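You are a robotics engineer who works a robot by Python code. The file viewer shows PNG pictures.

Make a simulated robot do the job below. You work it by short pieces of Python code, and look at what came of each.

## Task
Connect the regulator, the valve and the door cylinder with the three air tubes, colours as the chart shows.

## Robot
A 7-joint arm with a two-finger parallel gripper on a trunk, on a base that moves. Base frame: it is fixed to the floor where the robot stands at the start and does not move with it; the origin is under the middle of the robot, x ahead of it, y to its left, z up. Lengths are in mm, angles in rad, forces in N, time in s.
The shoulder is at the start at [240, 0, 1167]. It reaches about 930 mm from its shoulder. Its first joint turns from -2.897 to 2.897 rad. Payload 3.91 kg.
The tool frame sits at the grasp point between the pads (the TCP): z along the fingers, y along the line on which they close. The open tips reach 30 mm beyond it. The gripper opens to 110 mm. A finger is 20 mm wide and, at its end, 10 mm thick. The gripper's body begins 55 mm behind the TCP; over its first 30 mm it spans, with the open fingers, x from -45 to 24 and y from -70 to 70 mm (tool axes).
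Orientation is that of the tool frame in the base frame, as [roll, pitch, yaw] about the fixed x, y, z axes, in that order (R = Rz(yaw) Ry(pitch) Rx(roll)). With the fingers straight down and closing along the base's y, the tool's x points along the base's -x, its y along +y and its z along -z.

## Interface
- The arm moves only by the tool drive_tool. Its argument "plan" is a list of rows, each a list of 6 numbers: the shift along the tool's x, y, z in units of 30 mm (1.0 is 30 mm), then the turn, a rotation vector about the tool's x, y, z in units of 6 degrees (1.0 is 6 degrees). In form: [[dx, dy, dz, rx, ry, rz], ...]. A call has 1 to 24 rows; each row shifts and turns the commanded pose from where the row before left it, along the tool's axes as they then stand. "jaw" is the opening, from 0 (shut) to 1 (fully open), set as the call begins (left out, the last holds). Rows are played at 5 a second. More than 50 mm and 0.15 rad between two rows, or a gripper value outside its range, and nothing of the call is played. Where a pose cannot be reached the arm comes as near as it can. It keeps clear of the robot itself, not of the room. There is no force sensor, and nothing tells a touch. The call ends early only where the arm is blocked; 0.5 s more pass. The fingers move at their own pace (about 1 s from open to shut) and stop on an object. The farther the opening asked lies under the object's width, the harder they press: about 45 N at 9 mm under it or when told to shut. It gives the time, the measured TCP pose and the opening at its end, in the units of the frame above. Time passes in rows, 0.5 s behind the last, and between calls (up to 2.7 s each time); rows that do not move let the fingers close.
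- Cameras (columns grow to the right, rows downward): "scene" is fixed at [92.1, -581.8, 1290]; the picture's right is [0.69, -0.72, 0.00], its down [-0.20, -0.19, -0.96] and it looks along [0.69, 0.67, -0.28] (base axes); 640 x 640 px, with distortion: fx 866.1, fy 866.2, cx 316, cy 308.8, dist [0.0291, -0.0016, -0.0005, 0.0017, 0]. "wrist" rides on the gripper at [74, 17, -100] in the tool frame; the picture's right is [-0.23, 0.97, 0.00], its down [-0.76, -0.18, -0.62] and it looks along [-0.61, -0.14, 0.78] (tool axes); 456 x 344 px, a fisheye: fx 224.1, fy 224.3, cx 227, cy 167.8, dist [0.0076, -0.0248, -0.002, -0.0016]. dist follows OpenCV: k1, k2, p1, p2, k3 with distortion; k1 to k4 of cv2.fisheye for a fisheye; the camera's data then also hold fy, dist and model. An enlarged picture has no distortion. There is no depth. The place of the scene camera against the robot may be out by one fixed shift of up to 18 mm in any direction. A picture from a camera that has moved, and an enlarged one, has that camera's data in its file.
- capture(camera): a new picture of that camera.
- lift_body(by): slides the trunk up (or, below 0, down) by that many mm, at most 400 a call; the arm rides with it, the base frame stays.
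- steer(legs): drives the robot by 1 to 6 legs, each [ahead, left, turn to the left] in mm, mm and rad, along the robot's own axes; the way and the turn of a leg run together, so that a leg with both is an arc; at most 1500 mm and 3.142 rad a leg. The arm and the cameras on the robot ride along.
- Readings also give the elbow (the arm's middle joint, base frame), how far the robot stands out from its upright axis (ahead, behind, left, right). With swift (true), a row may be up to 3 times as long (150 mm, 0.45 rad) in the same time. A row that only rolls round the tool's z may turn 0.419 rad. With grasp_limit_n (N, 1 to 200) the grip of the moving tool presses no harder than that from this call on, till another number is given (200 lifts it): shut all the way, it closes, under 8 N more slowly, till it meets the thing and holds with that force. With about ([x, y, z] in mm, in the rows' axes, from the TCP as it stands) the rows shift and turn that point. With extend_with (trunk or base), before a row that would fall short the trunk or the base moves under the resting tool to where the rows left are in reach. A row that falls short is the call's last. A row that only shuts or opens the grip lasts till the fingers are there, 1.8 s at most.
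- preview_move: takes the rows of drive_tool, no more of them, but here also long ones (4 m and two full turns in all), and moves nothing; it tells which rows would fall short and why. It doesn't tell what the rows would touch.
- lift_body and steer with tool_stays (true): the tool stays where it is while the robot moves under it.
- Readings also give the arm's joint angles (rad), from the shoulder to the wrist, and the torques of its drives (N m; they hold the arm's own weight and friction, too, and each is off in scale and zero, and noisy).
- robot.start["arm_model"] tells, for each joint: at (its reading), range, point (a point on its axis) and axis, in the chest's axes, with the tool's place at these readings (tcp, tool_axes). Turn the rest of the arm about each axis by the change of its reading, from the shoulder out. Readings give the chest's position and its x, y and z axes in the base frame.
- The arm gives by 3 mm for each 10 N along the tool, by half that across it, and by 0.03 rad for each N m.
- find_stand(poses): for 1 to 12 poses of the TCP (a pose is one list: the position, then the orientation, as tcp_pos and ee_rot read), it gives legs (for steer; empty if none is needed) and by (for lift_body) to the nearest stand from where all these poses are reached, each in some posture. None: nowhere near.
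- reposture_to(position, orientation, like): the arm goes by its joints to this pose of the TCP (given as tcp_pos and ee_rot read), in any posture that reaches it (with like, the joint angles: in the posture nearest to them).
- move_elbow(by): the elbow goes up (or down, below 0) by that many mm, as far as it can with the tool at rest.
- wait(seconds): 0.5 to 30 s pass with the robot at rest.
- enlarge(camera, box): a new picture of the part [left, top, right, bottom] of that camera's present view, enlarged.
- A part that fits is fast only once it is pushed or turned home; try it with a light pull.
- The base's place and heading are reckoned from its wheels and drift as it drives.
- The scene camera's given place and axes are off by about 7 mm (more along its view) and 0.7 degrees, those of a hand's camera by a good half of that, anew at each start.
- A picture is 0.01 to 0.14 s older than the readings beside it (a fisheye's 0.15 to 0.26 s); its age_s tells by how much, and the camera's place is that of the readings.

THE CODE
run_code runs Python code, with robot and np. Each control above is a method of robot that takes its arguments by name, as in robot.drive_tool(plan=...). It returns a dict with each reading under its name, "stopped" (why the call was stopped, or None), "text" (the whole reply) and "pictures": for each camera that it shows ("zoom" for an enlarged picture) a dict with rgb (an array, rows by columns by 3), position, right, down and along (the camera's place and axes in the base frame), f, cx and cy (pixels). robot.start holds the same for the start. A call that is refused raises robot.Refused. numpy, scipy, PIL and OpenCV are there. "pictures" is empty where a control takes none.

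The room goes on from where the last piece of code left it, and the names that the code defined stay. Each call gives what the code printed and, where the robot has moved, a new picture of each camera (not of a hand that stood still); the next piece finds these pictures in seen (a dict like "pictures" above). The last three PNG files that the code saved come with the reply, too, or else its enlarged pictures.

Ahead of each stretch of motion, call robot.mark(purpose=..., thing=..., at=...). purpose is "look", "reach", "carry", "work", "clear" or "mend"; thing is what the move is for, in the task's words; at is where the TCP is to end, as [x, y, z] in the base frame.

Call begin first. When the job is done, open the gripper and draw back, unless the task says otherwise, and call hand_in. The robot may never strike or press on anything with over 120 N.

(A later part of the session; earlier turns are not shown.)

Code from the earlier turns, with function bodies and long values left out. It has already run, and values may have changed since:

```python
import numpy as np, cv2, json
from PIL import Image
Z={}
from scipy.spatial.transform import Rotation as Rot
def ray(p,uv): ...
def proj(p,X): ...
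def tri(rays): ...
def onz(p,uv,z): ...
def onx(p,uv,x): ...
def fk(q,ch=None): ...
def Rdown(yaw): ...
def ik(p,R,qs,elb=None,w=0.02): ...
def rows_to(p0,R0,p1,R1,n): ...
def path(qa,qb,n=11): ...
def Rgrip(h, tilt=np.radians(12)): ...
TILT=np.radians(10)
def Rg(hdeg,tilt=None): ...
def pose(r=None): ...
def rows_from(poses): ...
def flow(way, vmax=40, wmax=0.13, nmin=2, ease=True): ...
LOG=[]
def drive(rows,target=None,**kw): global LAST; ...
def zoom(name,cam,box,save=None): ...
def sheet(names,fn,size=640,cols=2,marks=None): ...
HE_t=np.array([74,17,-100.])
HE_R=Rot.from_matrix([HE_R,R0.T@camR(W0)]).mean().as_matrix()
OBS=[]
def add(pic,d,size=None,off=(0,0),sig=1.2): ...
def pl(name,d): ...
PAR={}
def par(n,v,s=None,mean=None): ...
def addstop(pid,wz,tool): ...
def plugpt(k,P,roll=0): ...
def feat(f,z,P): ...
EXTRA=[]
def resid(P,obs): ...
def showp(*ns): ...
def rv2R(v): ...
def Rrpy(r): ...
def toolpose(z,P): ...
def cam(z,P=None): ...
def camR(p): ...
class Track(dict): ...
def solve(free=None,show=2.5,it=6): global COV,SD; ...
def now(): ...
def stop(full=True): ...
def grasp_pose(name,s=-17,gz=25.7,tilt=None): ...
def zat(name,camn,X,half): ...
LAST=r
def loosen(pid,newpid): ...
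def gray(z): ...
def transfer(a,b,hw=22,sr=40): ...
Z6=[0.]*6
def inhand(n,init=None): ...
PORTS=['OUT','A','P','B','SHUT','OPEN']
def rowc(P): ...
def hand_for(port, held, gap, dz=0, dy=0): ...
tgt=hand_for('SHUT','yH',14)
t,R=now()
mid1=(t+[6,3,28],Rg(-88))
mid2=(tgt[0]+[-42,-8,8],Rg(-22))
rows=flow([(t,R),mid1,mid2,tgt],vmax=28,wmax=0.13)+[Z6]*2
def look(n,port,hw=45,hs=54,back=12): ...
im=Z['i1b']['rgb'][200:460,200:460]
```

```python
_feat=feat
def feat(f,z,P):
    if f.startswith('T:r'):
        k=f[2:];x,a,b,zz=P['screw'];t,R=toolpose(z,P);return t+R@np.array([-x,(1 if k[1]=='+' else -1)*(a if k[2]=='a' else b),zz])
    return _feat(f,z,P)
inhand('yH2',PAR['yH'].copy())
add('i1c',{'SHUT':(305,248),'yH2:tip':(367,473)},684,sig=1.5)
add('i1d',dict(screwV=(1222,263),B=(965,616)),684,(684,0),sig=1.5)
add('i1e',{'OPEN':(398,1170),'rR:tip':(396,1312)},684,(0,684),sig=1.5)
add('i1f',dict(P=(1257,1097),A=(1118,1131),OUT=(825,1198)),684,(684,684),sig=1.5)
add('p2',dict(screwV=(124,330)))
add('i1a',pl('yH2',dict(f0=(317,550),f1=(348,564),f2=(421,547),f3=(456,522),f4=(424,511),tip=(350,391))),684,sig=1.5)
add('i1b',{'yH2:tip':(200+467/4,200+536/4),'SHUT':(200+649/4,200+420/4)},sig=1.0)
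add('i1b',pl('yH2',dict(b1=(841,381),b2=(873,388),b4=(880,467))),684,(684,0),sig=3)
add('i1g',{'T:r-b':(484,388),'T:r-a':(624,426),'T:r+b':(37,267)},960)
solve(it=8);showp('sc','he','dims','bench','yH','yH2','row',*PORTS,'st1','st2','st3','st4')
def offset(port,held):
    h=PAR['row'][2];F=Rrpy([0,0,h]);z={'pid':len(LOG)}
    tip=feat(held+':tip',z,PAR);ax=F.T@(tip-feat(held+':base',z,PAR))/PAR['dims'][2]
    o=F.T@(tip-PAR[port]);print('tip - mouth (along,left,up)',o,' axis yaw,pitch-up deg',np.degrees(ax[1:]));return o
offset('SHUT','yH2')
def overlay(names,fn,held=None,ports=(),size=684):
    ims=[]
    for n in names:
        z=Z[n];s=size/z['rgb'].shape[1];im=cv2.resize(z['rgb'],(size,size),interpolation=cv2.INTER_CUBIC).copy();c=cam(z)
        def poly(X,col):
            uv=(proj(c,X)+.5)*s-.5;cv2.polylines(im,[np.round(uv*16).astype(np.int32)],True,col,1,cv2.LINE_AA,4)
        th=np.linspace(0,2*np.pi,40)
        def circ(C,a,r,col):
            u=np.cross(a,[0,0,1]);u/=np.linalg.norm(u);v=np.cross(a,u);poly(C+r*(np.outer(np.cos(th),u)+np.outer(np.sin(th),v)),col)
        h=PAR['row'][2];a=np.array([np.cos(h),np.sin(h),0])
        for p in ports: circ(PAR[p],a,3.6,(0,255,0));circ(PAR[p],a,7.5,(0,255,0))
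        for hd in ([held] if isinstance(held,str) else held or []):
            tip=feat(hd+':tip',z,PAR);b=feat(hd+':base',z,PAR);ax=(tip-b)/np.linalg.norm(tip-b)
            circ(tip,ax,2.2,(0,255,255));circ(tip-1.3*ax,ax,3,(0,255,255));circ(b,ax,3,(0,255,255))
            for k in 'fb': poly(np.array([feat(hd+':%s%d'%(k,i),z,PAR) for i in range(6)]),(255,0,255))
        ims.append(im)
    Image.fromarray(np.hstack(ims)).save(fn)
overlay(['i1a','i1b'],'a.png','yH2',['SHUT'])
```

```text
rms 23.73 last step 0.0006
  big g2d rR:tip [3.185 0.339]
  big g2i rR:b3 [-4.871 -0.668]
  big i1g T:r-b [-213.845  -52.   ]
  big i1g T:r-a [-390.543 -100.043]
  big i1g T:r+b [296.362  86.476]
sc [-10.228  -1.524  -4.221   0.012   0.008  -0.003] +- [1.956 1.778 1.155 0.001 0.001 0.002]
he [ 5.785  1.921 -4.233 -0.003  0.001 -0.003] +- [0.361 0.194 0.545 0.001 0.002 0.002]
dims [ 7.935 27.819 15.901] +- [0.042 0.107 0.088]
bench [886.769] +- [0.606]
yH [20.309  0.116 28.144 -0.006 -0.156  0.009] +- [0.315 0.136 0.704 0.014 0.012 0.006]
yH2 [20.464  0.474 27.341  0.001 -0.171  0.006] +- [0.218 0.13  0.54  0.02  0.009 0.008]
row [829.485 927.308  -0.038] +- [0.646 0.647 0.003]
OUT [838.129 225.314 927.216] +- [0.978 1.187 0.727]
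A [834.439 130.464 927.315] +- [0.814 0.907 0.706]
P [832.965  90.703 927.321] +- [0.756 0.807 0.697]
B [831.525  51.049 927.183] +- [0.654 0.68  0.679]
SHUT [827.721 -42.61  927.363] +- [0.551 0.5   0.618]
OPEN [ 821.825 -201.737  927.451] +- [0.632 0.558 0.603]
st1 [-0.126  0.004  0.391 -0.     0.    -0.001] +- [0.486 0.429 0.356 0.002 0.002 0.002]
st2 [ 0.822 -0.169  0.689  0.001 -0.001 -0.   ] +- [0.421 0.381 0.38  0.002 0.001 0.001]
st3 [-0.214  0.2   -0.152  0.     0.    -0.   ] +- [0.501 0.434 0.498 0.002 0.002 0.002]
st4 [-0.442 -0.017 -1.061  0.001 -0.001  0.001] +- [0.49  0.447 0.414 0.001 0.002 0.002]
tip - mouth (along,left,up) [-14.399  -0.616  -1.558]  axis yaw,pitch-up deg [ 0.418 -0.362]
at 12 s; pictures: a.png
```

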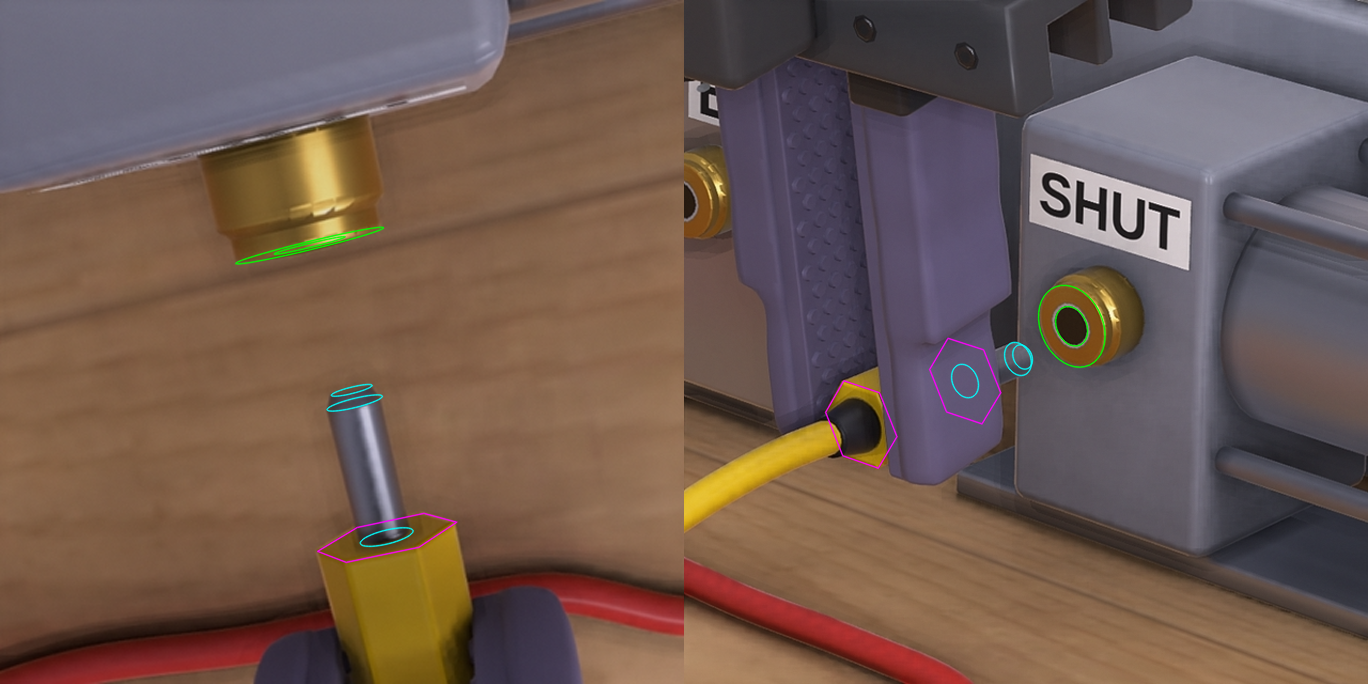

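```python
OBS[:]=[o for o in OBS if o[0]!='i1g']
add('i1g',{'T:r+b':(484,388),'T:r+a':(624,426),'T:r-b':(37,267)},960)
solve(it=8);showp('sc','he','dims','bench','yH','yH2','row',*PORTS,'st4')
o=offset('SHUT','yH2')
tgt=hand_for('SHUT','yH2',2.0);t,R=now();print(tgt[0]-t,np.degrees(Rot.from_matrix(tgt[1]@R.T).as_rotvec()))
```

```text
rms 3.73 last step 0.0014
  big g2d rR:tip [3.052 0.107]
  big g2i rR:b3 [-4.734 -0.579]
  big i1g T:r-b [82.603 22.42 ]
sc [-12.231  -1.579  -5.094   0.013   0.006  -0.005] +- [1.894 1.658 1.132 0.001 0.001 0.002]
he [ 6.302  2.195 -4.522 -0.003 -0.001 -0.001] +- [0.344 0.185 0.542 0.001 0.002 0.002]
dims [ 7.952 27.861 15.955] +- [0.042 0.107 0.088]
bench [886.701] +- [0.601]
yH [20.408  0.221 28.183 -0.005 -0.159  0.011] +- [0.305 0.136 0.7   0.014 0.012 0.006]
yH2 [20.334  0.543 28.067 -0.002 -0.168  0.007] +- [0.181 0.128 0.483 0.02  0.009 0.007]
row [830.087 927.416  -0.042] +- [0.644 0.637 0.003]
OUT [839.733 226.397 927.314] +- [0.968 1.13  0.715]
A [835.629 131.105 927.4  ] +- [0.807 0.864 0.695]
P [833.973  91.159 927.401] +- [0.75  0.771 0.686]
B [832.323  51.421 927.299] +- [0.649 0.643 0.668]
SHUT [828.088 -42.768 927.464] +- [0.55  0.483 0.608]
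OPEN [ 821.596 -202.367  927.616] +- [0.632 0.557 0.599]
st4 [-0.215  0.029 -0.128  0.001  0.002 -0.   ] +- [0.473 0.425 0.374 0.001 0.002 0.002]
tip - mouth (along,left,up) [-14.562  -0.618  -1.52 ]  axis yaw,pitch-up deg [ 0.551 -0.338]
[12.448  0.368  1.282] [ 0.254 -0.348 -0.552]
at 12 s; pictures: none, as the robot has not moved
```

```python
OBS[:]=[o for o in OBS if o[0]!='i1g']
add('i1g',{'T:r+b':(484,388),'T:r+a':(624,426),'T:r-a':(37,267)},960)
solve(it=8);showp('sc','he','yH2','row',*PORTS,'st4')
o=offset('SHUT','yH2')
tgt=hand_for('SHUT','yH2',2.0);t,R=now();print(tgt[0]-t,np.degrees(Rot.from_matrix(tgt[1]@R.T).as_rotvec()))
robot.mark(purpose='carry',thing='yellow air tube to the SHUT port',at=[float(x) for x in tgt[0]])
drive(flow([(t,R),tgt],vmax=6,nmin=2,ease=False)+[Z6]*2,tgt);stop()
look('i2','SHUT',hw=38,back=8)
```

```text
rms 0.65 last step 0.0002
  big g2d rR:tip [3.076 0.165]
  big g2i rR:b3 [-4.775 -0.599]
sc [-11.807  -1.442  -4.995   0.012   0.007  -0.004] +- [1.844 1.648 1.13  0.001 0.001 0.002]
he [ 6.11   2.136 -4.41  -0.003 -0.    -0.001] +- [0.328 0.172 0.538 0.001 0.002 0.002]
yH2 [20.289  0.509 28.003 -0.001 -0.168  0.007] +- [0.174 0.125 0.479 0.02  0.009 0.007]
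row [829.963 927.329  -0.042] +- [0.639 0.63  0.003]
OUT [839.413 226.21  927.224] +- [0.952 1.113 0.705]
A [835.391 131.012 927.313] +- [0.796 0.851 0.686]
P [833.77   91.105 927.316] +- [0.741 0.759 0.677]
B [832.162  51.386 927.208] +- [0.642 0.632 0.66 ]
SHUT [828.014 -42.702 927.38 ] +- [0.547 0.473 0.602]
OPEN [ 821.637 -202.195  927.534] +- [0.631 0.541 0.596]
st4 [-0.195  0.025 -0.275  0.001  0.002  0.   ] +- [0.473 0.423 0.37  0.001 0.002 0.002]
tip - mouth (along,left,up) [-14.531  -0.625  -1.525]  axis yaw,pitch-up deg [ 0.523 -0.342]
[12.414  0.366  1.285] [ 0.254 -0.352 -0.524]
tcp [786.8 -41.6 953.9] rot [-3.14, -0.168, -0.028] w 14.4 elbow [446.1, 146.2, 1159.0] q [-1.077, 1.538, 1.578, 1.719, 1.705, 1.433, -0.625] 
 tau [0.19, 17.76, -8.97, -0.54, 0.15, -0.27, -0.05] chest [138.0, -151.4, 1169.7] t 13.0
 off target [ 1.367 -1.016  2.305] [0.089 0.    0.415]
stop 5 camera-derived minus read [-2.336  0.7    0.055] [-0.168 -0.054  0.001]
at 13 s; pictures: scene, wrist, a.png
```

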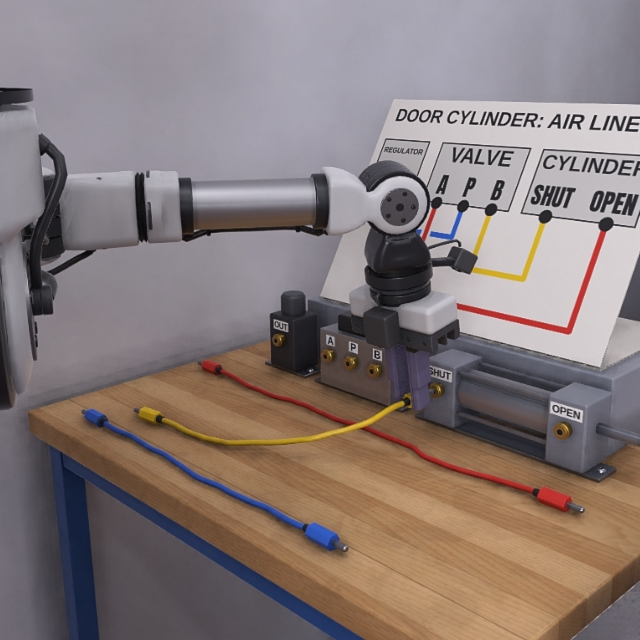

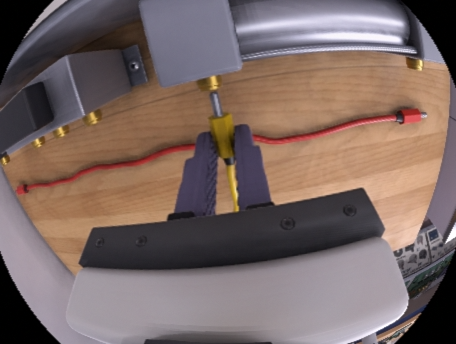

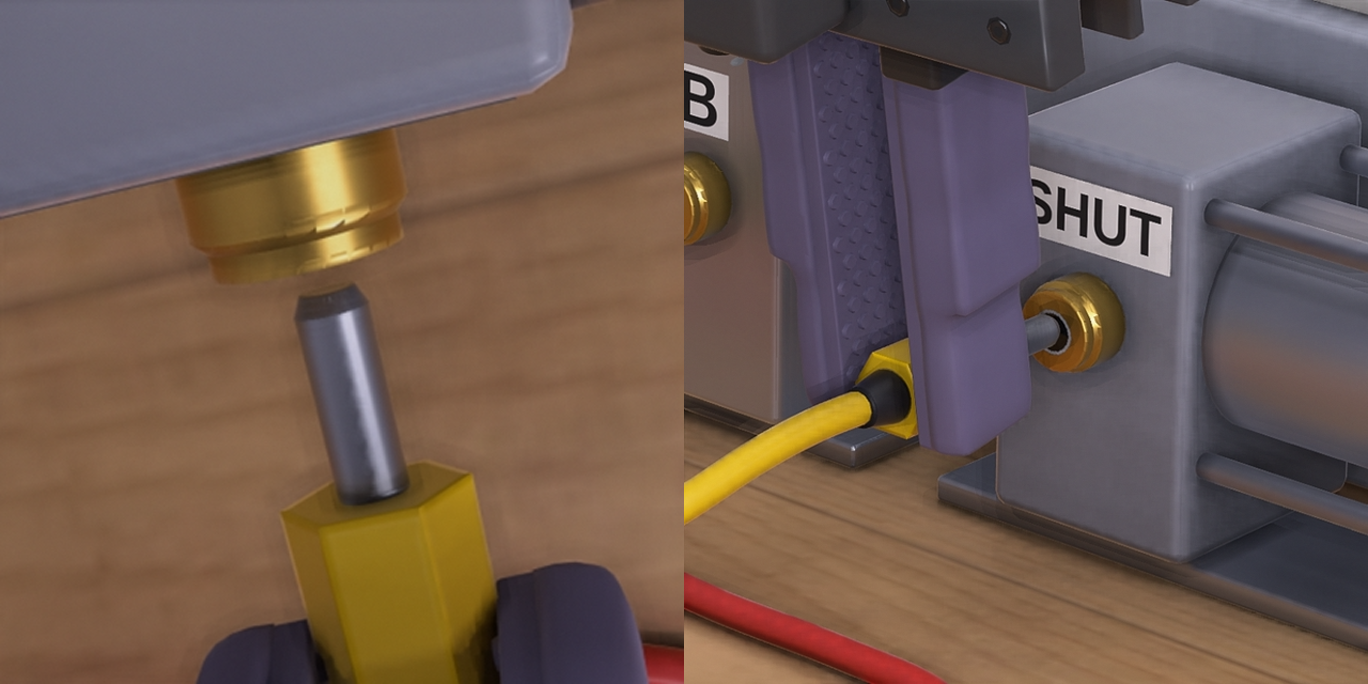

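```python
def crop(n,X,fn,h=80,k=6):
    u,v=proj(cam(n),X);x0,y0=int(u-h),int(v-h)
    Image.fromarray(cv2.resize(Z[n]['rgb'][y0:y0+2*h,x0:x0+2*h],(2*h*k,2*h*k),interpolation=cv2.INTER_CUBIC)).save(fn)
    Z[n]['crop']=(x0,y0,k)
def addc(n,d,sig=1.0):
    x0,y0,k=Z[n]['crop'];add(n,{f:(x0+(u+.5)/k-.5,y0+(v+.5)/k-.5) for f,(u,v) in d.items()},sig=sig)
crop('i2b',PAR['SHUT'],'b.png')
print(proj(cam('i2b'),PAR['SHUT'])-Z['i2b']['crop'][:2])
```

```text
[80.54  80.733]
at 13 s; pictures: b.png
```

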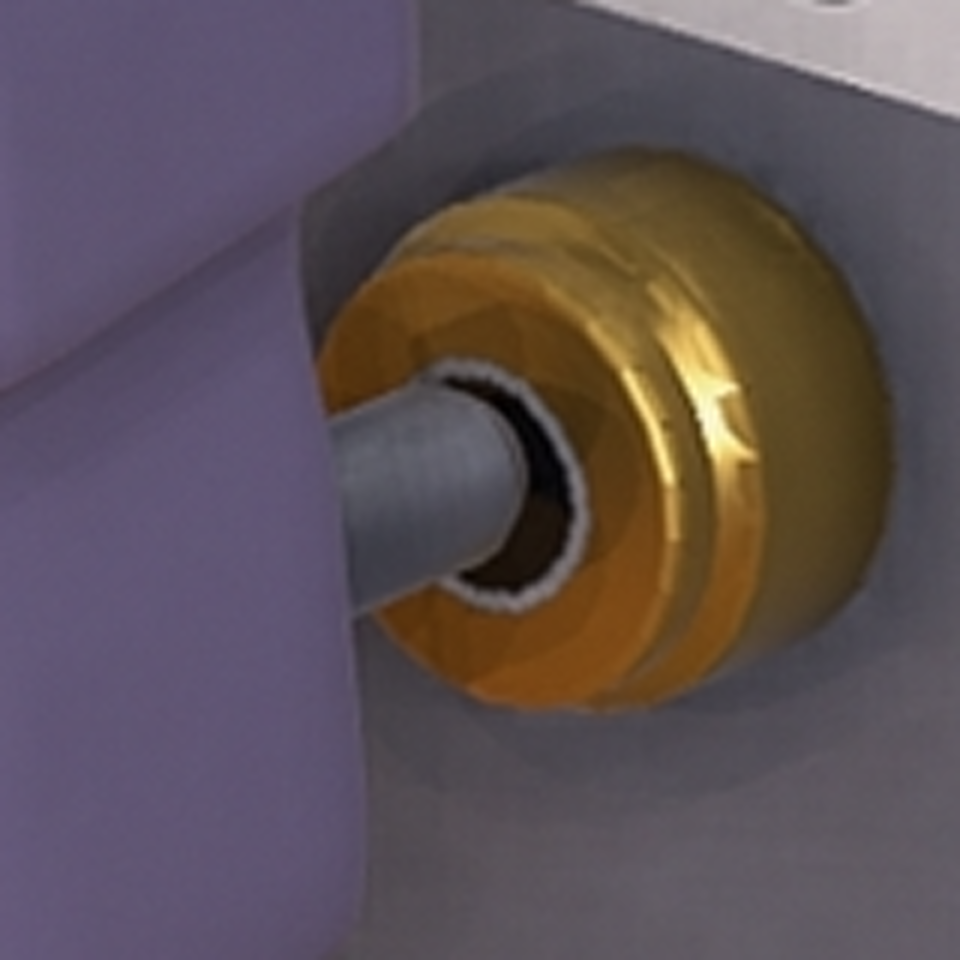

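```python
addc('i2b',{'yH2:tip':(474,460)})
add('i2b',{'T:r+a':(999,30)},684,(684,0))
add('i2a',{'SHUT':(309,260),'yH2:tip':(327,290),'yH2:f0':(281,512),'yH2:f1':(321,528),'yH2:f2':(422,506),'yH2:f3':(473,475),'yH2:f4':(431,461)},684,sig=1.5)
solve(it=8);showp('yH2','SHUT','st4','st5')
o=offset('SHUT','yH2')
for k in (4,5):
    t,R=toolpose({'pid':k},PAR);z=Z['W%d'%k];Rc=camR(z)@HE_R.T;tc=z['position']-Rc@HE_t
    print(k,t,'read',z['tool'][0]-t,'cam',tc-t,np.degrees(Rot.from_matrix(R).as_euler('xyz')))
overlay(['i2a','i2b'],'a.png','yH2',['SHUT'])
```

```text
rms 0.64 last step 0.0002
  big g2d rR:tip [3.078 0.181]
  big g2i rR:b3 [-4.799 -0.592]
yH2 [20.301  0.475 28.022 -0.005 -0.171  0.007] +- [0.154 0.1   0.463 0.012 0.007 0.006]
SHUT [828.224 -42.408 927.451] +- [0.434 0.383 0.566]
st4 [-0.015  0.288 -0.201  0.001  0.001  0.   ] +- [0.373 0.347 0.319 0.001 0.002 0.001]
st5 [-0.212 -0.534 -0.388  0.    -0.    -0.   ] +- [0.385 0.358 0.334 0.002 0.002 0.002]
tip - mouth (along,left,up) [-2.132 -1.169  1.831]  axis yaw,pitch-up deg [ 0.394 -0.13 ]
4 [773.199 -40.688 950.384] read [0.101 0.988 0.016] cam [-0.071 -1.564  0.385] [179.737  -9.303  -1.431]
5 [785.42  -41.785 953.539] read [1.38  0.185 0.361] cam [-0.956  0.884  0.416] [-179.98    -9.655   -1.594]
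at 13 s; pictures: a.png
```

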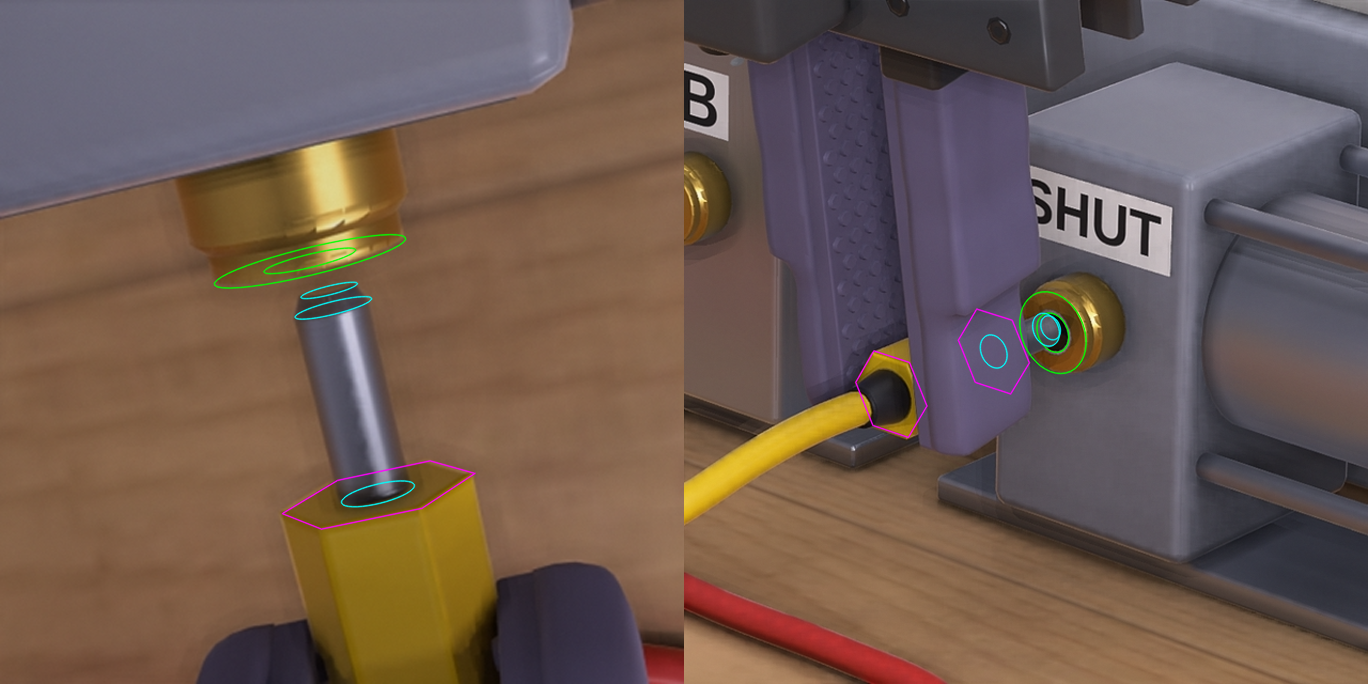

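```python
def nudge(d,n=2,settle=2,**kw):
    # d: (along, left, up) in the ports' axes
    t,R=now();D=Rrpy([0,0,PAR['row'][2]])@np.array(d,float)
    row=[float(x) for x in R.T@D/30/n]+[0.,0.,0.]
    drive([row]*n+[Z6]*settle,(t+D,R),**kw);stop()
def at(d):
    return [float(x) for x in now()[0]+Rrpy([0,0,PAR['row'][2]])@np.array(d,float)]
d=[1.3,1.17,-1.83]
robot.mark(purpose='work',thing='push the yellow air tube into the SHUT port',at=at(d))
nudge(d,n=1)
look('i3','SHUT',hw=38,back=8);crop('i3b',PAR['SHUT'],'b.png')
```

```text
tcp [788.5 -40.  950.7] rot [-3.14, -0.168, -0.028] w 14.4 elbow [446.3, 146.6, 1152.7] q [-1.077, 1.534, 1.58, 1.71, 1.707, 1.429, -0.62] 
 tau [0.63, 18.4, -9.18, -0.53, 0.11, -0.21, -0.03] chest [138.0, -151.5, 1169.7] t 13.7
 off target [ 1.733  0.669 -1.009] [0.071 0.027 0.002]
stop 6 camera-derived minus read [-1.338 -2.02   0.536] [-0.208 -0.06   0.046]
at 14 s; pictures: scene, wrist, a.png, b.png
```

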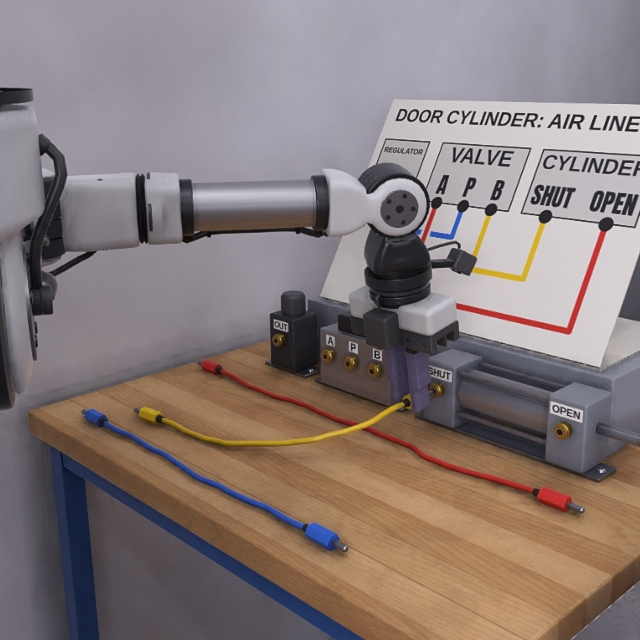

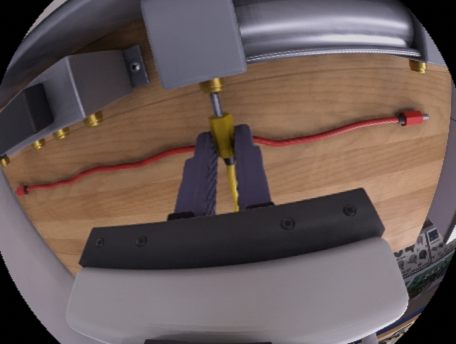

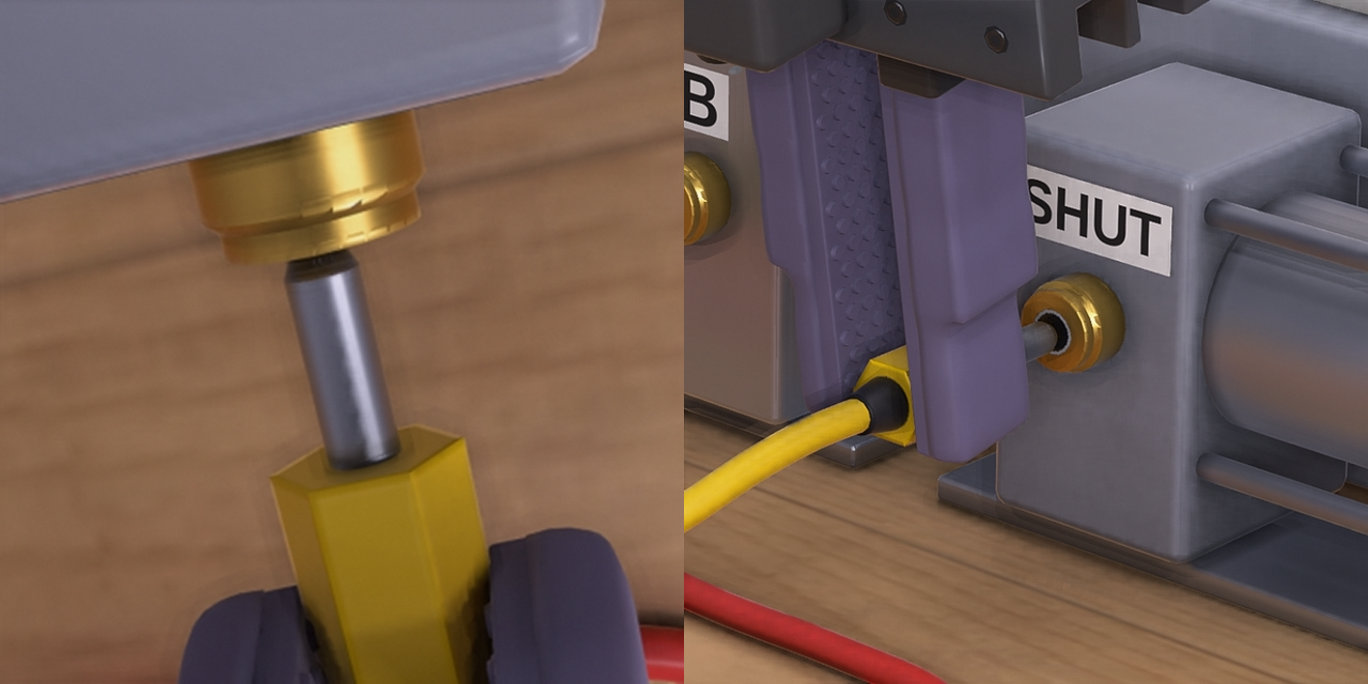

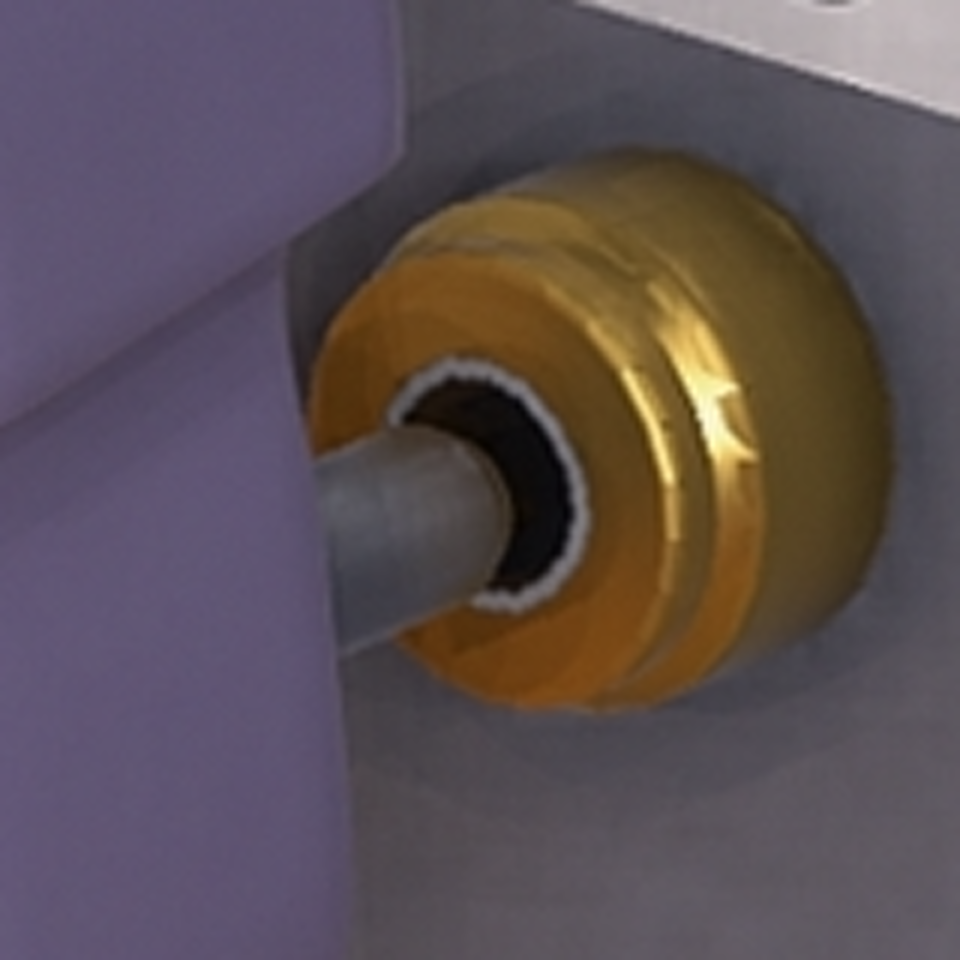

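```python
addc('i3b',{'yH2:tip':(459,502)})
add('i3b',{'T:r+a':(995,39),'T:r+b':(895,12)},684,(684,0))
add('i3a',{'SHUT':(324,240),'yH2:tip':(319,256),'yH2:f0':(270,477),'yH2:f1':(311,493),'yH2:f2':(412,471),'yH2:f3':(464,439),'yH2:f4':(421,425)},684,sig=1.5)
solve(it=8);showp('yH2','SHUT','st5','st6')
o=offset('SHUT','yH2');print(now()[0])
```

```text
rms 0.64 last step 0.0005
  big g2d rR:tip [3.135 0.281]
  big g2i rR:b3 [-4.825 -0.593]
yH2 [20.329  0.429 28.058 -0.005 -0.171  0.009] +- [0.144 0.091 0.454 0.01  0.007 0.005]
SHUT [828.503 -42.594 927.344] +- [0.377 0.332 0.544]
st5 [ 0.029 -0.709 -0.445  0.    -0.    -0.   ] +- [0.334 0.317 0.303 0.002 0.002 0.002]
st6 [-0.728  0.697  0.213 -0.    -0.    -0.   ] +- [0.334 0.315 0.297 0.002 0.002 0.002]
tip - mouth (along,left,up) [-0.794  0.554 -0.442]  axis yaw,pitch-up deg [ 0.322 -0.134]
[787.103 -40.314 951.181]
at 14 s; pictures: none, as the robot has not moved
```

```python
d=[8,-0.45,0.4]
robot.mark(purpose='work',thing='push the yellow air tube into the SHUT port',at=at(d))
nudge(d,n=3)
look('i4','SHUT',hw=38,back=8)
```

```text
tcp [793.2 -42.2 952.8] rot [-3.14, -0.166, -0.028] w 14.4 elbow [448.5, 144.3, 1155.2] q [-1.059, 1.534, 1.58, 1.686, 1.703, 1.429, -0.611] 
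 tau [0.97, 18.17, -9.09, -0.95, 0.57, -0.73, 0.02] chest [137.6, -151.4, 1169.8] t 14.8
 off target [-1.877 -1.101  1.219] [ 0.111  0.161 -0.017]
stop 7 camera-derived minus read [-0.059  1.523 -0.447] [-0.051 -0.21   0.011]
at 15 s; pictures: scene, wrist, a.png
```

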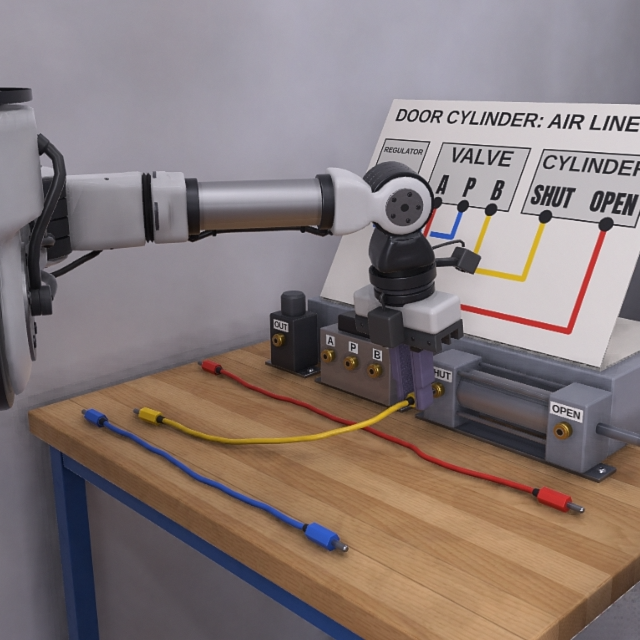

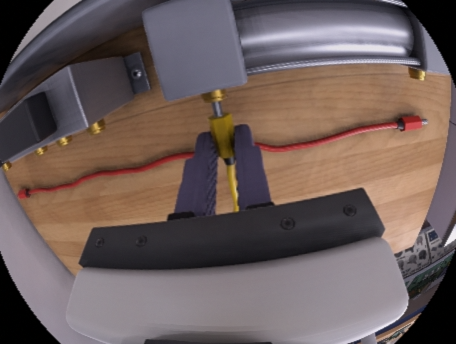

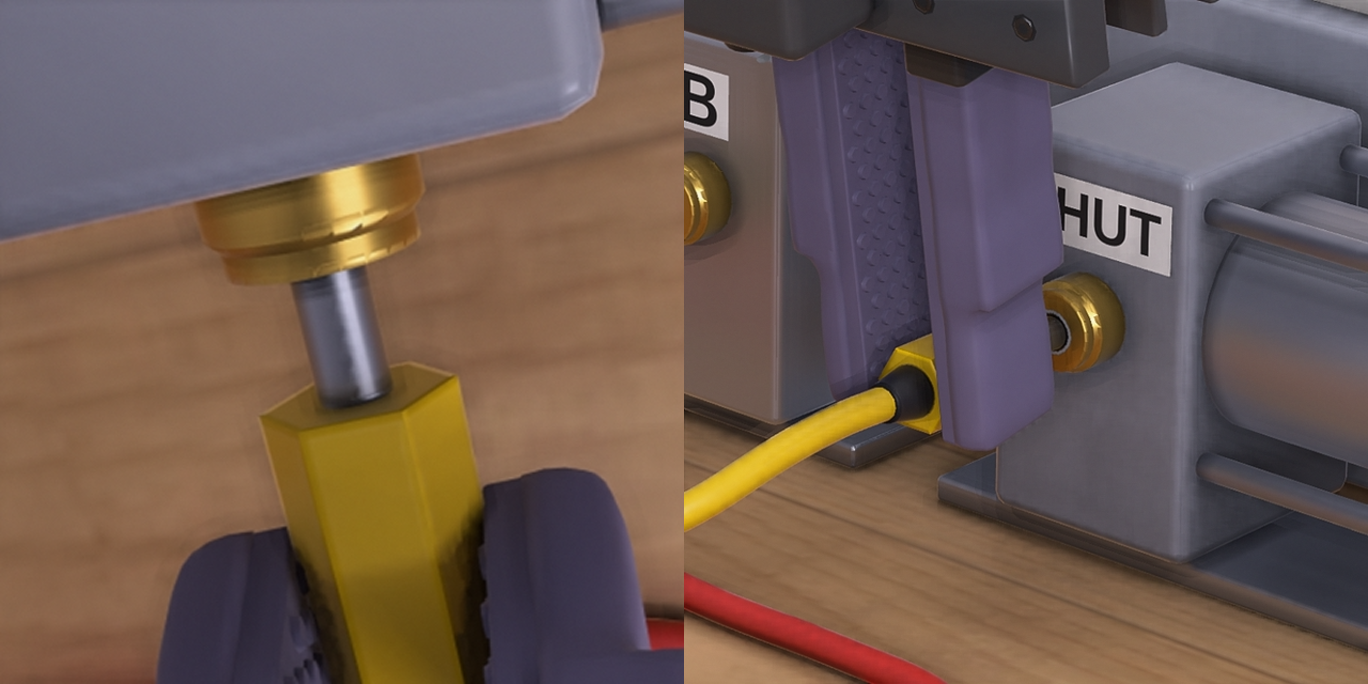

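```python
d=[12,0,0]
robot.mark(purpose='work',thing='push the yellow air tube home in the SHUT port',at=at(d))
nudge(d,n=4)
look('i5','SHUT',hw=38,back=8)
```

```text
tcp [803.3 -41.3 952.9] rot [-3.141, -0.159, -0.037] w 14.4 elbow [453.6, 137.8, 1156.8] q [-1.03, 1.536, 1.578, 1.635, 1.693, 1.433, -0.579] 
 tau [1.89, 18.74, -10.25, -2.82, 1.46, -1.73, 0.01] chest [138.6, -151.0, 1169.7] t 16.2
 off target [-1.86   0.643  0.323] [-0.017  0.507 -0.531]
stop 8 camera-derived minus read [-0.108 -1.708 -0.921] [-0.102 -0.043  0.076]
at 16 s; pictures: scene, wrist, a.png
```

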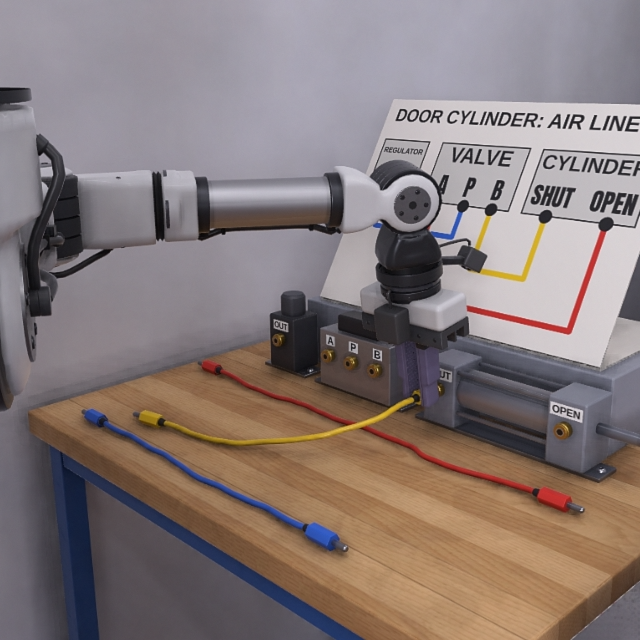

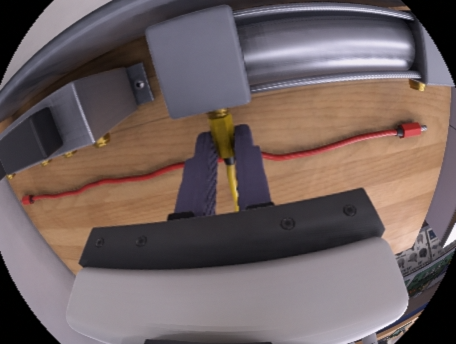

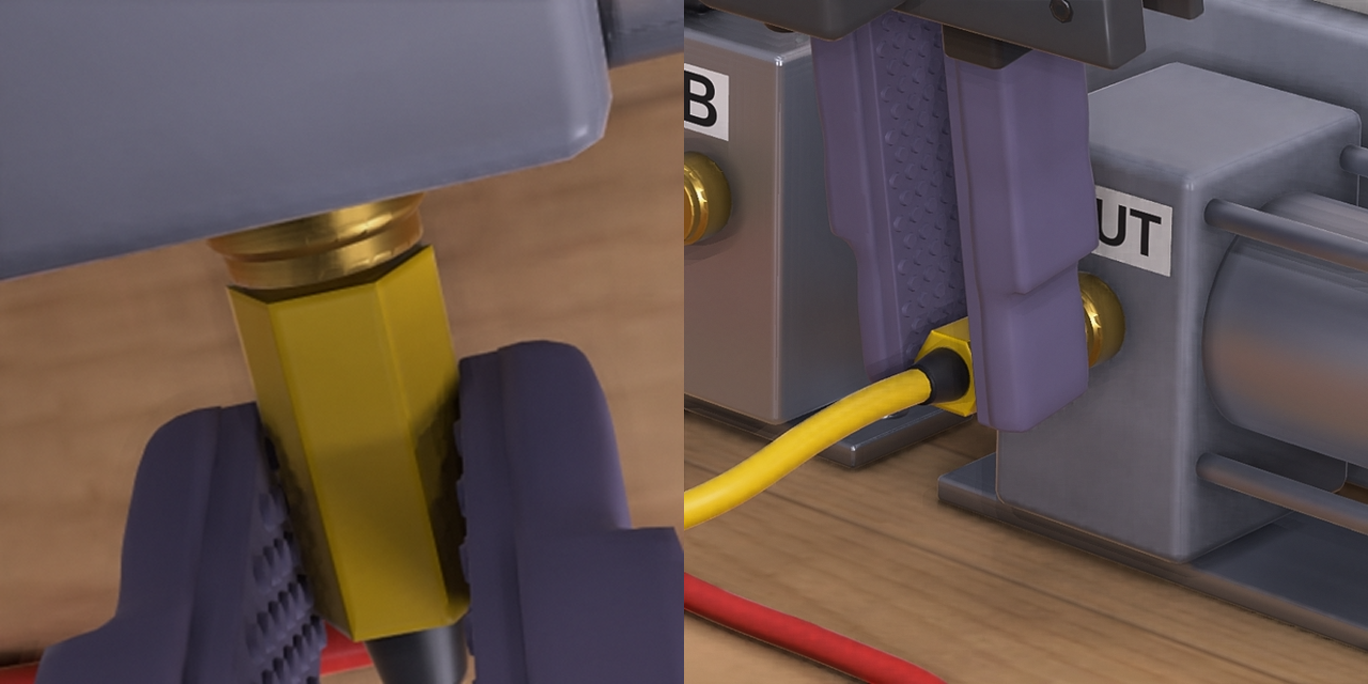

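```python
def jac(q,X_off=(20,0,28)):
    P,R,pts=fk(q);J=[]
    for i in range(7):
        dq=np.array(q,float);dq[i]+=1e-5;P2,R2,_=fk(dq)
        J.append(((P2+R2@X_off)-(P+R@X_off))/1e-5/1000)
    return np.array(J)
def force(ref,r=None):
    r=LAST if r is None else r
    dt=np.array(r['joint torques'])-np.array(ref['joint torques']);J=jac(r['joint angles'])
    w=1/np.array([.6,.8,.6,.3,.12,.12,.1]);F=np.linalg.lstsq(J*w[:,None],dt*w,rcond=None)[0]
    return Rrpy([0,0,PAR['row'][2]]).T@F
REF=LOG[5];print([force(REF,r).round(1) for r in LOG[3:]])
d=[2.5,0,0]
robot.mark(purpose='work',thing='press the yellow air tube home in the SHUT port',at=at(d))
nudge(d,n=1);print('F',force(REF))
look('i6','SHUT',hw=38,back=8)
```

```text
[array([ 0. , -0.3, -0.6]), array([ 0.4,  0.1, -0.9]), array([0., 0., 0.]), array([ 3.3,  0.2, -1.5]), array([ 9.7,  1.3, -2.4])]
tcp [804.9 -41.  952.5] rot [3.141, -0.157, -0.034] w 14.4 elbow [454.4, 135.0, 1158.8] q [-1.025, 1.536, 1.578, 1.627, 1.689, 1.435, -0.578] 
 tau [2.52, 20.07, -11.12, -3.07, 1.98, -2.55, 0.03] chest [138.3, -150.9, 1169.8] t 16.9
 off target [-0.844  1.259  0.061] [-0.012  0.138  0.123]
stop 9 camera-derived minus read [-1.31  -1.922 -0.748] [-0.044  0.117 -0.179]
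F [13.555  1.142 -1.374]
at 17 s; pictures: scene, wrist, a.png
```

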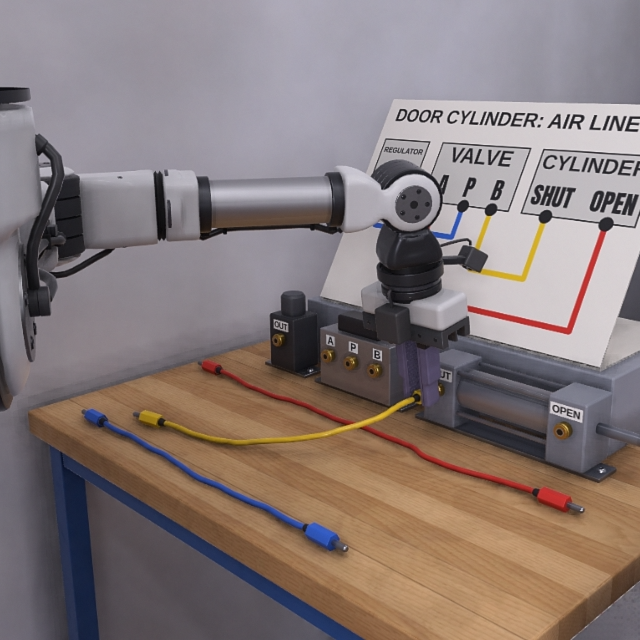

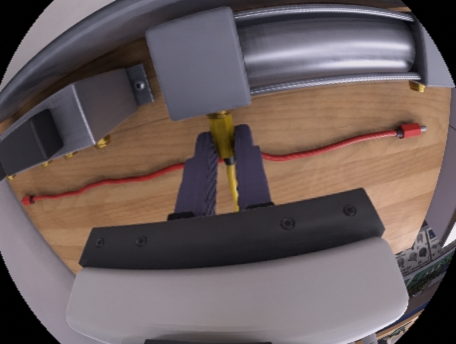

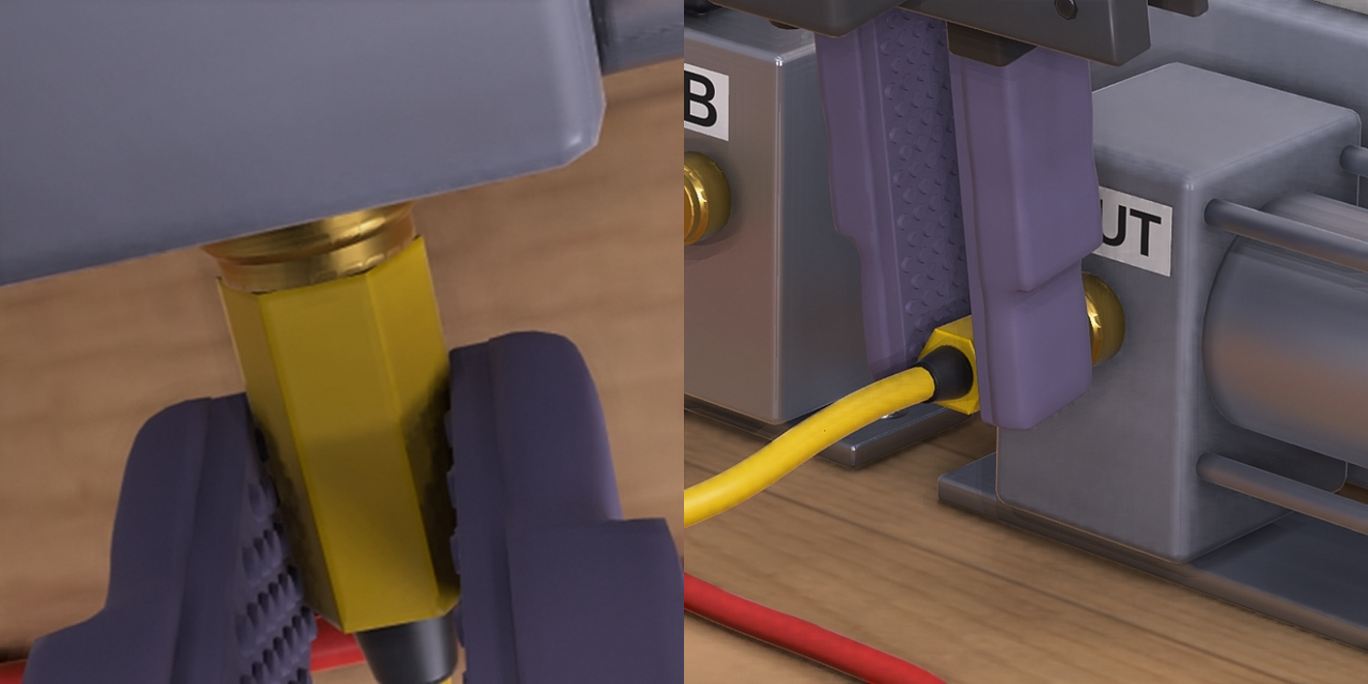

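```python
d=[-9.5,0,0]
robot.mark(purpose='work',thing='light pull on the yellow air tube at SHUT',at=at([-1,0,0]))
nudge(d,n=2);print('F',force(REF))
look('i7','SHUT',hw=38,back=8)
```

```text
tcp [803.5 -41.4 951.6] rot [-3.14, -0.183, -0.038] w 14.4 elbow [453.5, 140.9, 1154.4] q [-1.044, 1.534, 1.578, 1.658, 1.709, 1.415, -0.588] 
 tau [-1.34, 16.52, -6.15, 0.37, -0.88, 1.47, 0.03] chest [140.9, -151.5, 1170.7] t 17.8
 off target [ 8.747  0.162 -0.526] [ 0.09  -1.552 -0.118]
stop 10 camera-derived minus read [-1.07  -1.182 -0.181] [-0.169  0.154 -0.03 ]
F [-7.893  0.629 -2.895]
at 18 s; pictures: scene, wrist, a.png
```

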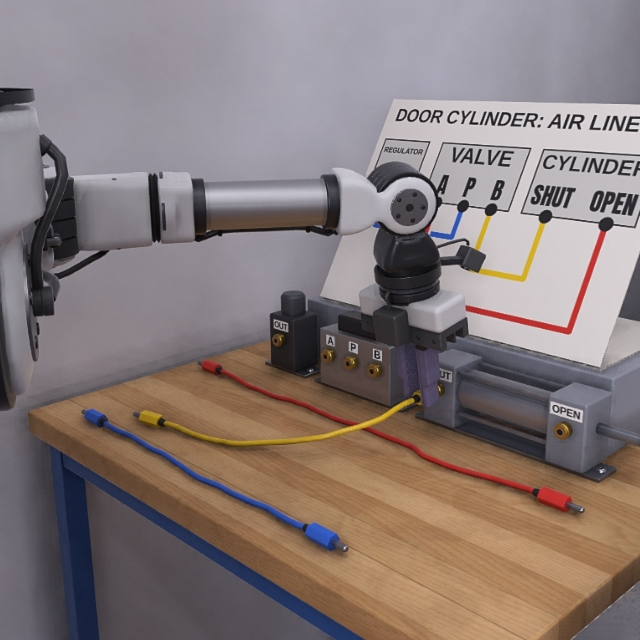

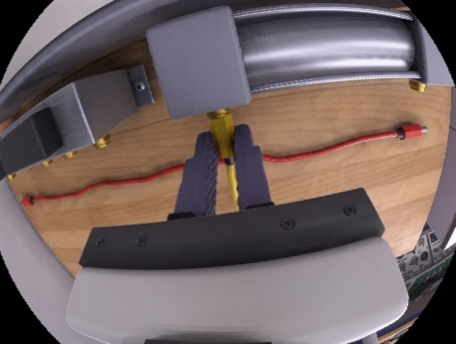

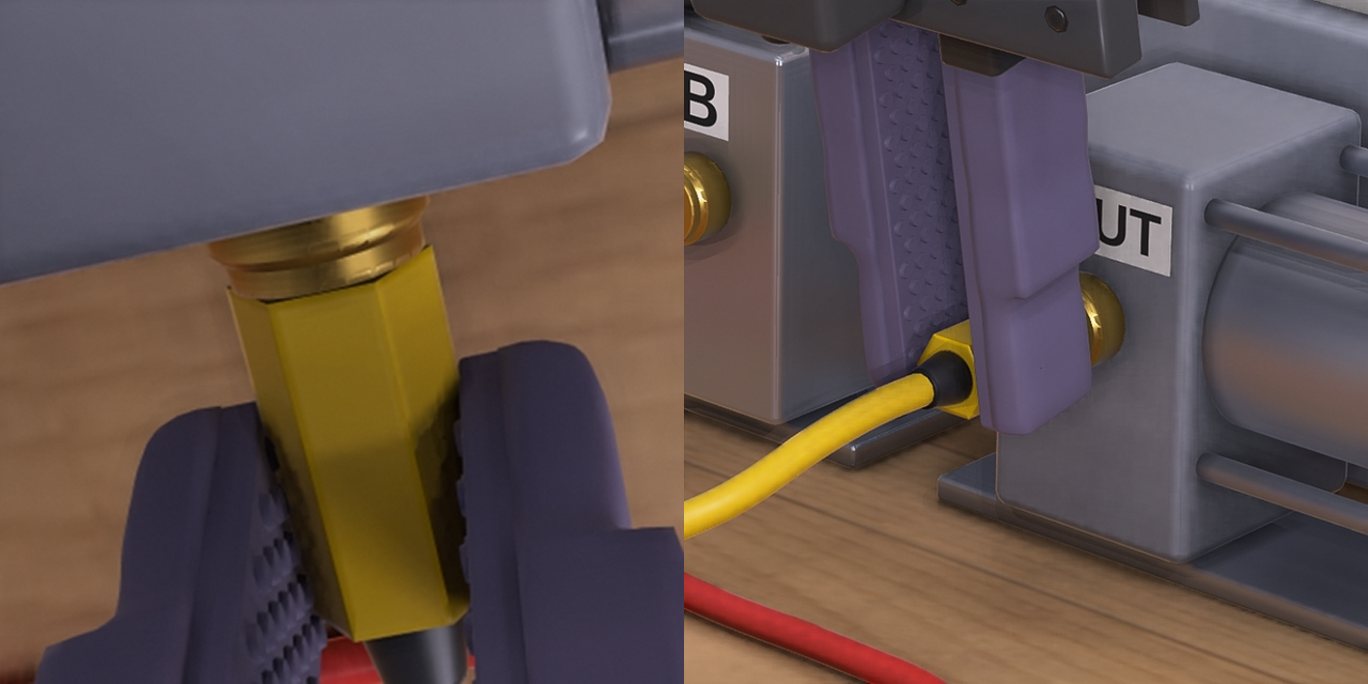

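```python
zoom('yl','scene',[75,360,183,468]);sheet(['yl'],'a.png',size=1280,cols=1)
```

```text
at 18 s; pictures: a.png
```

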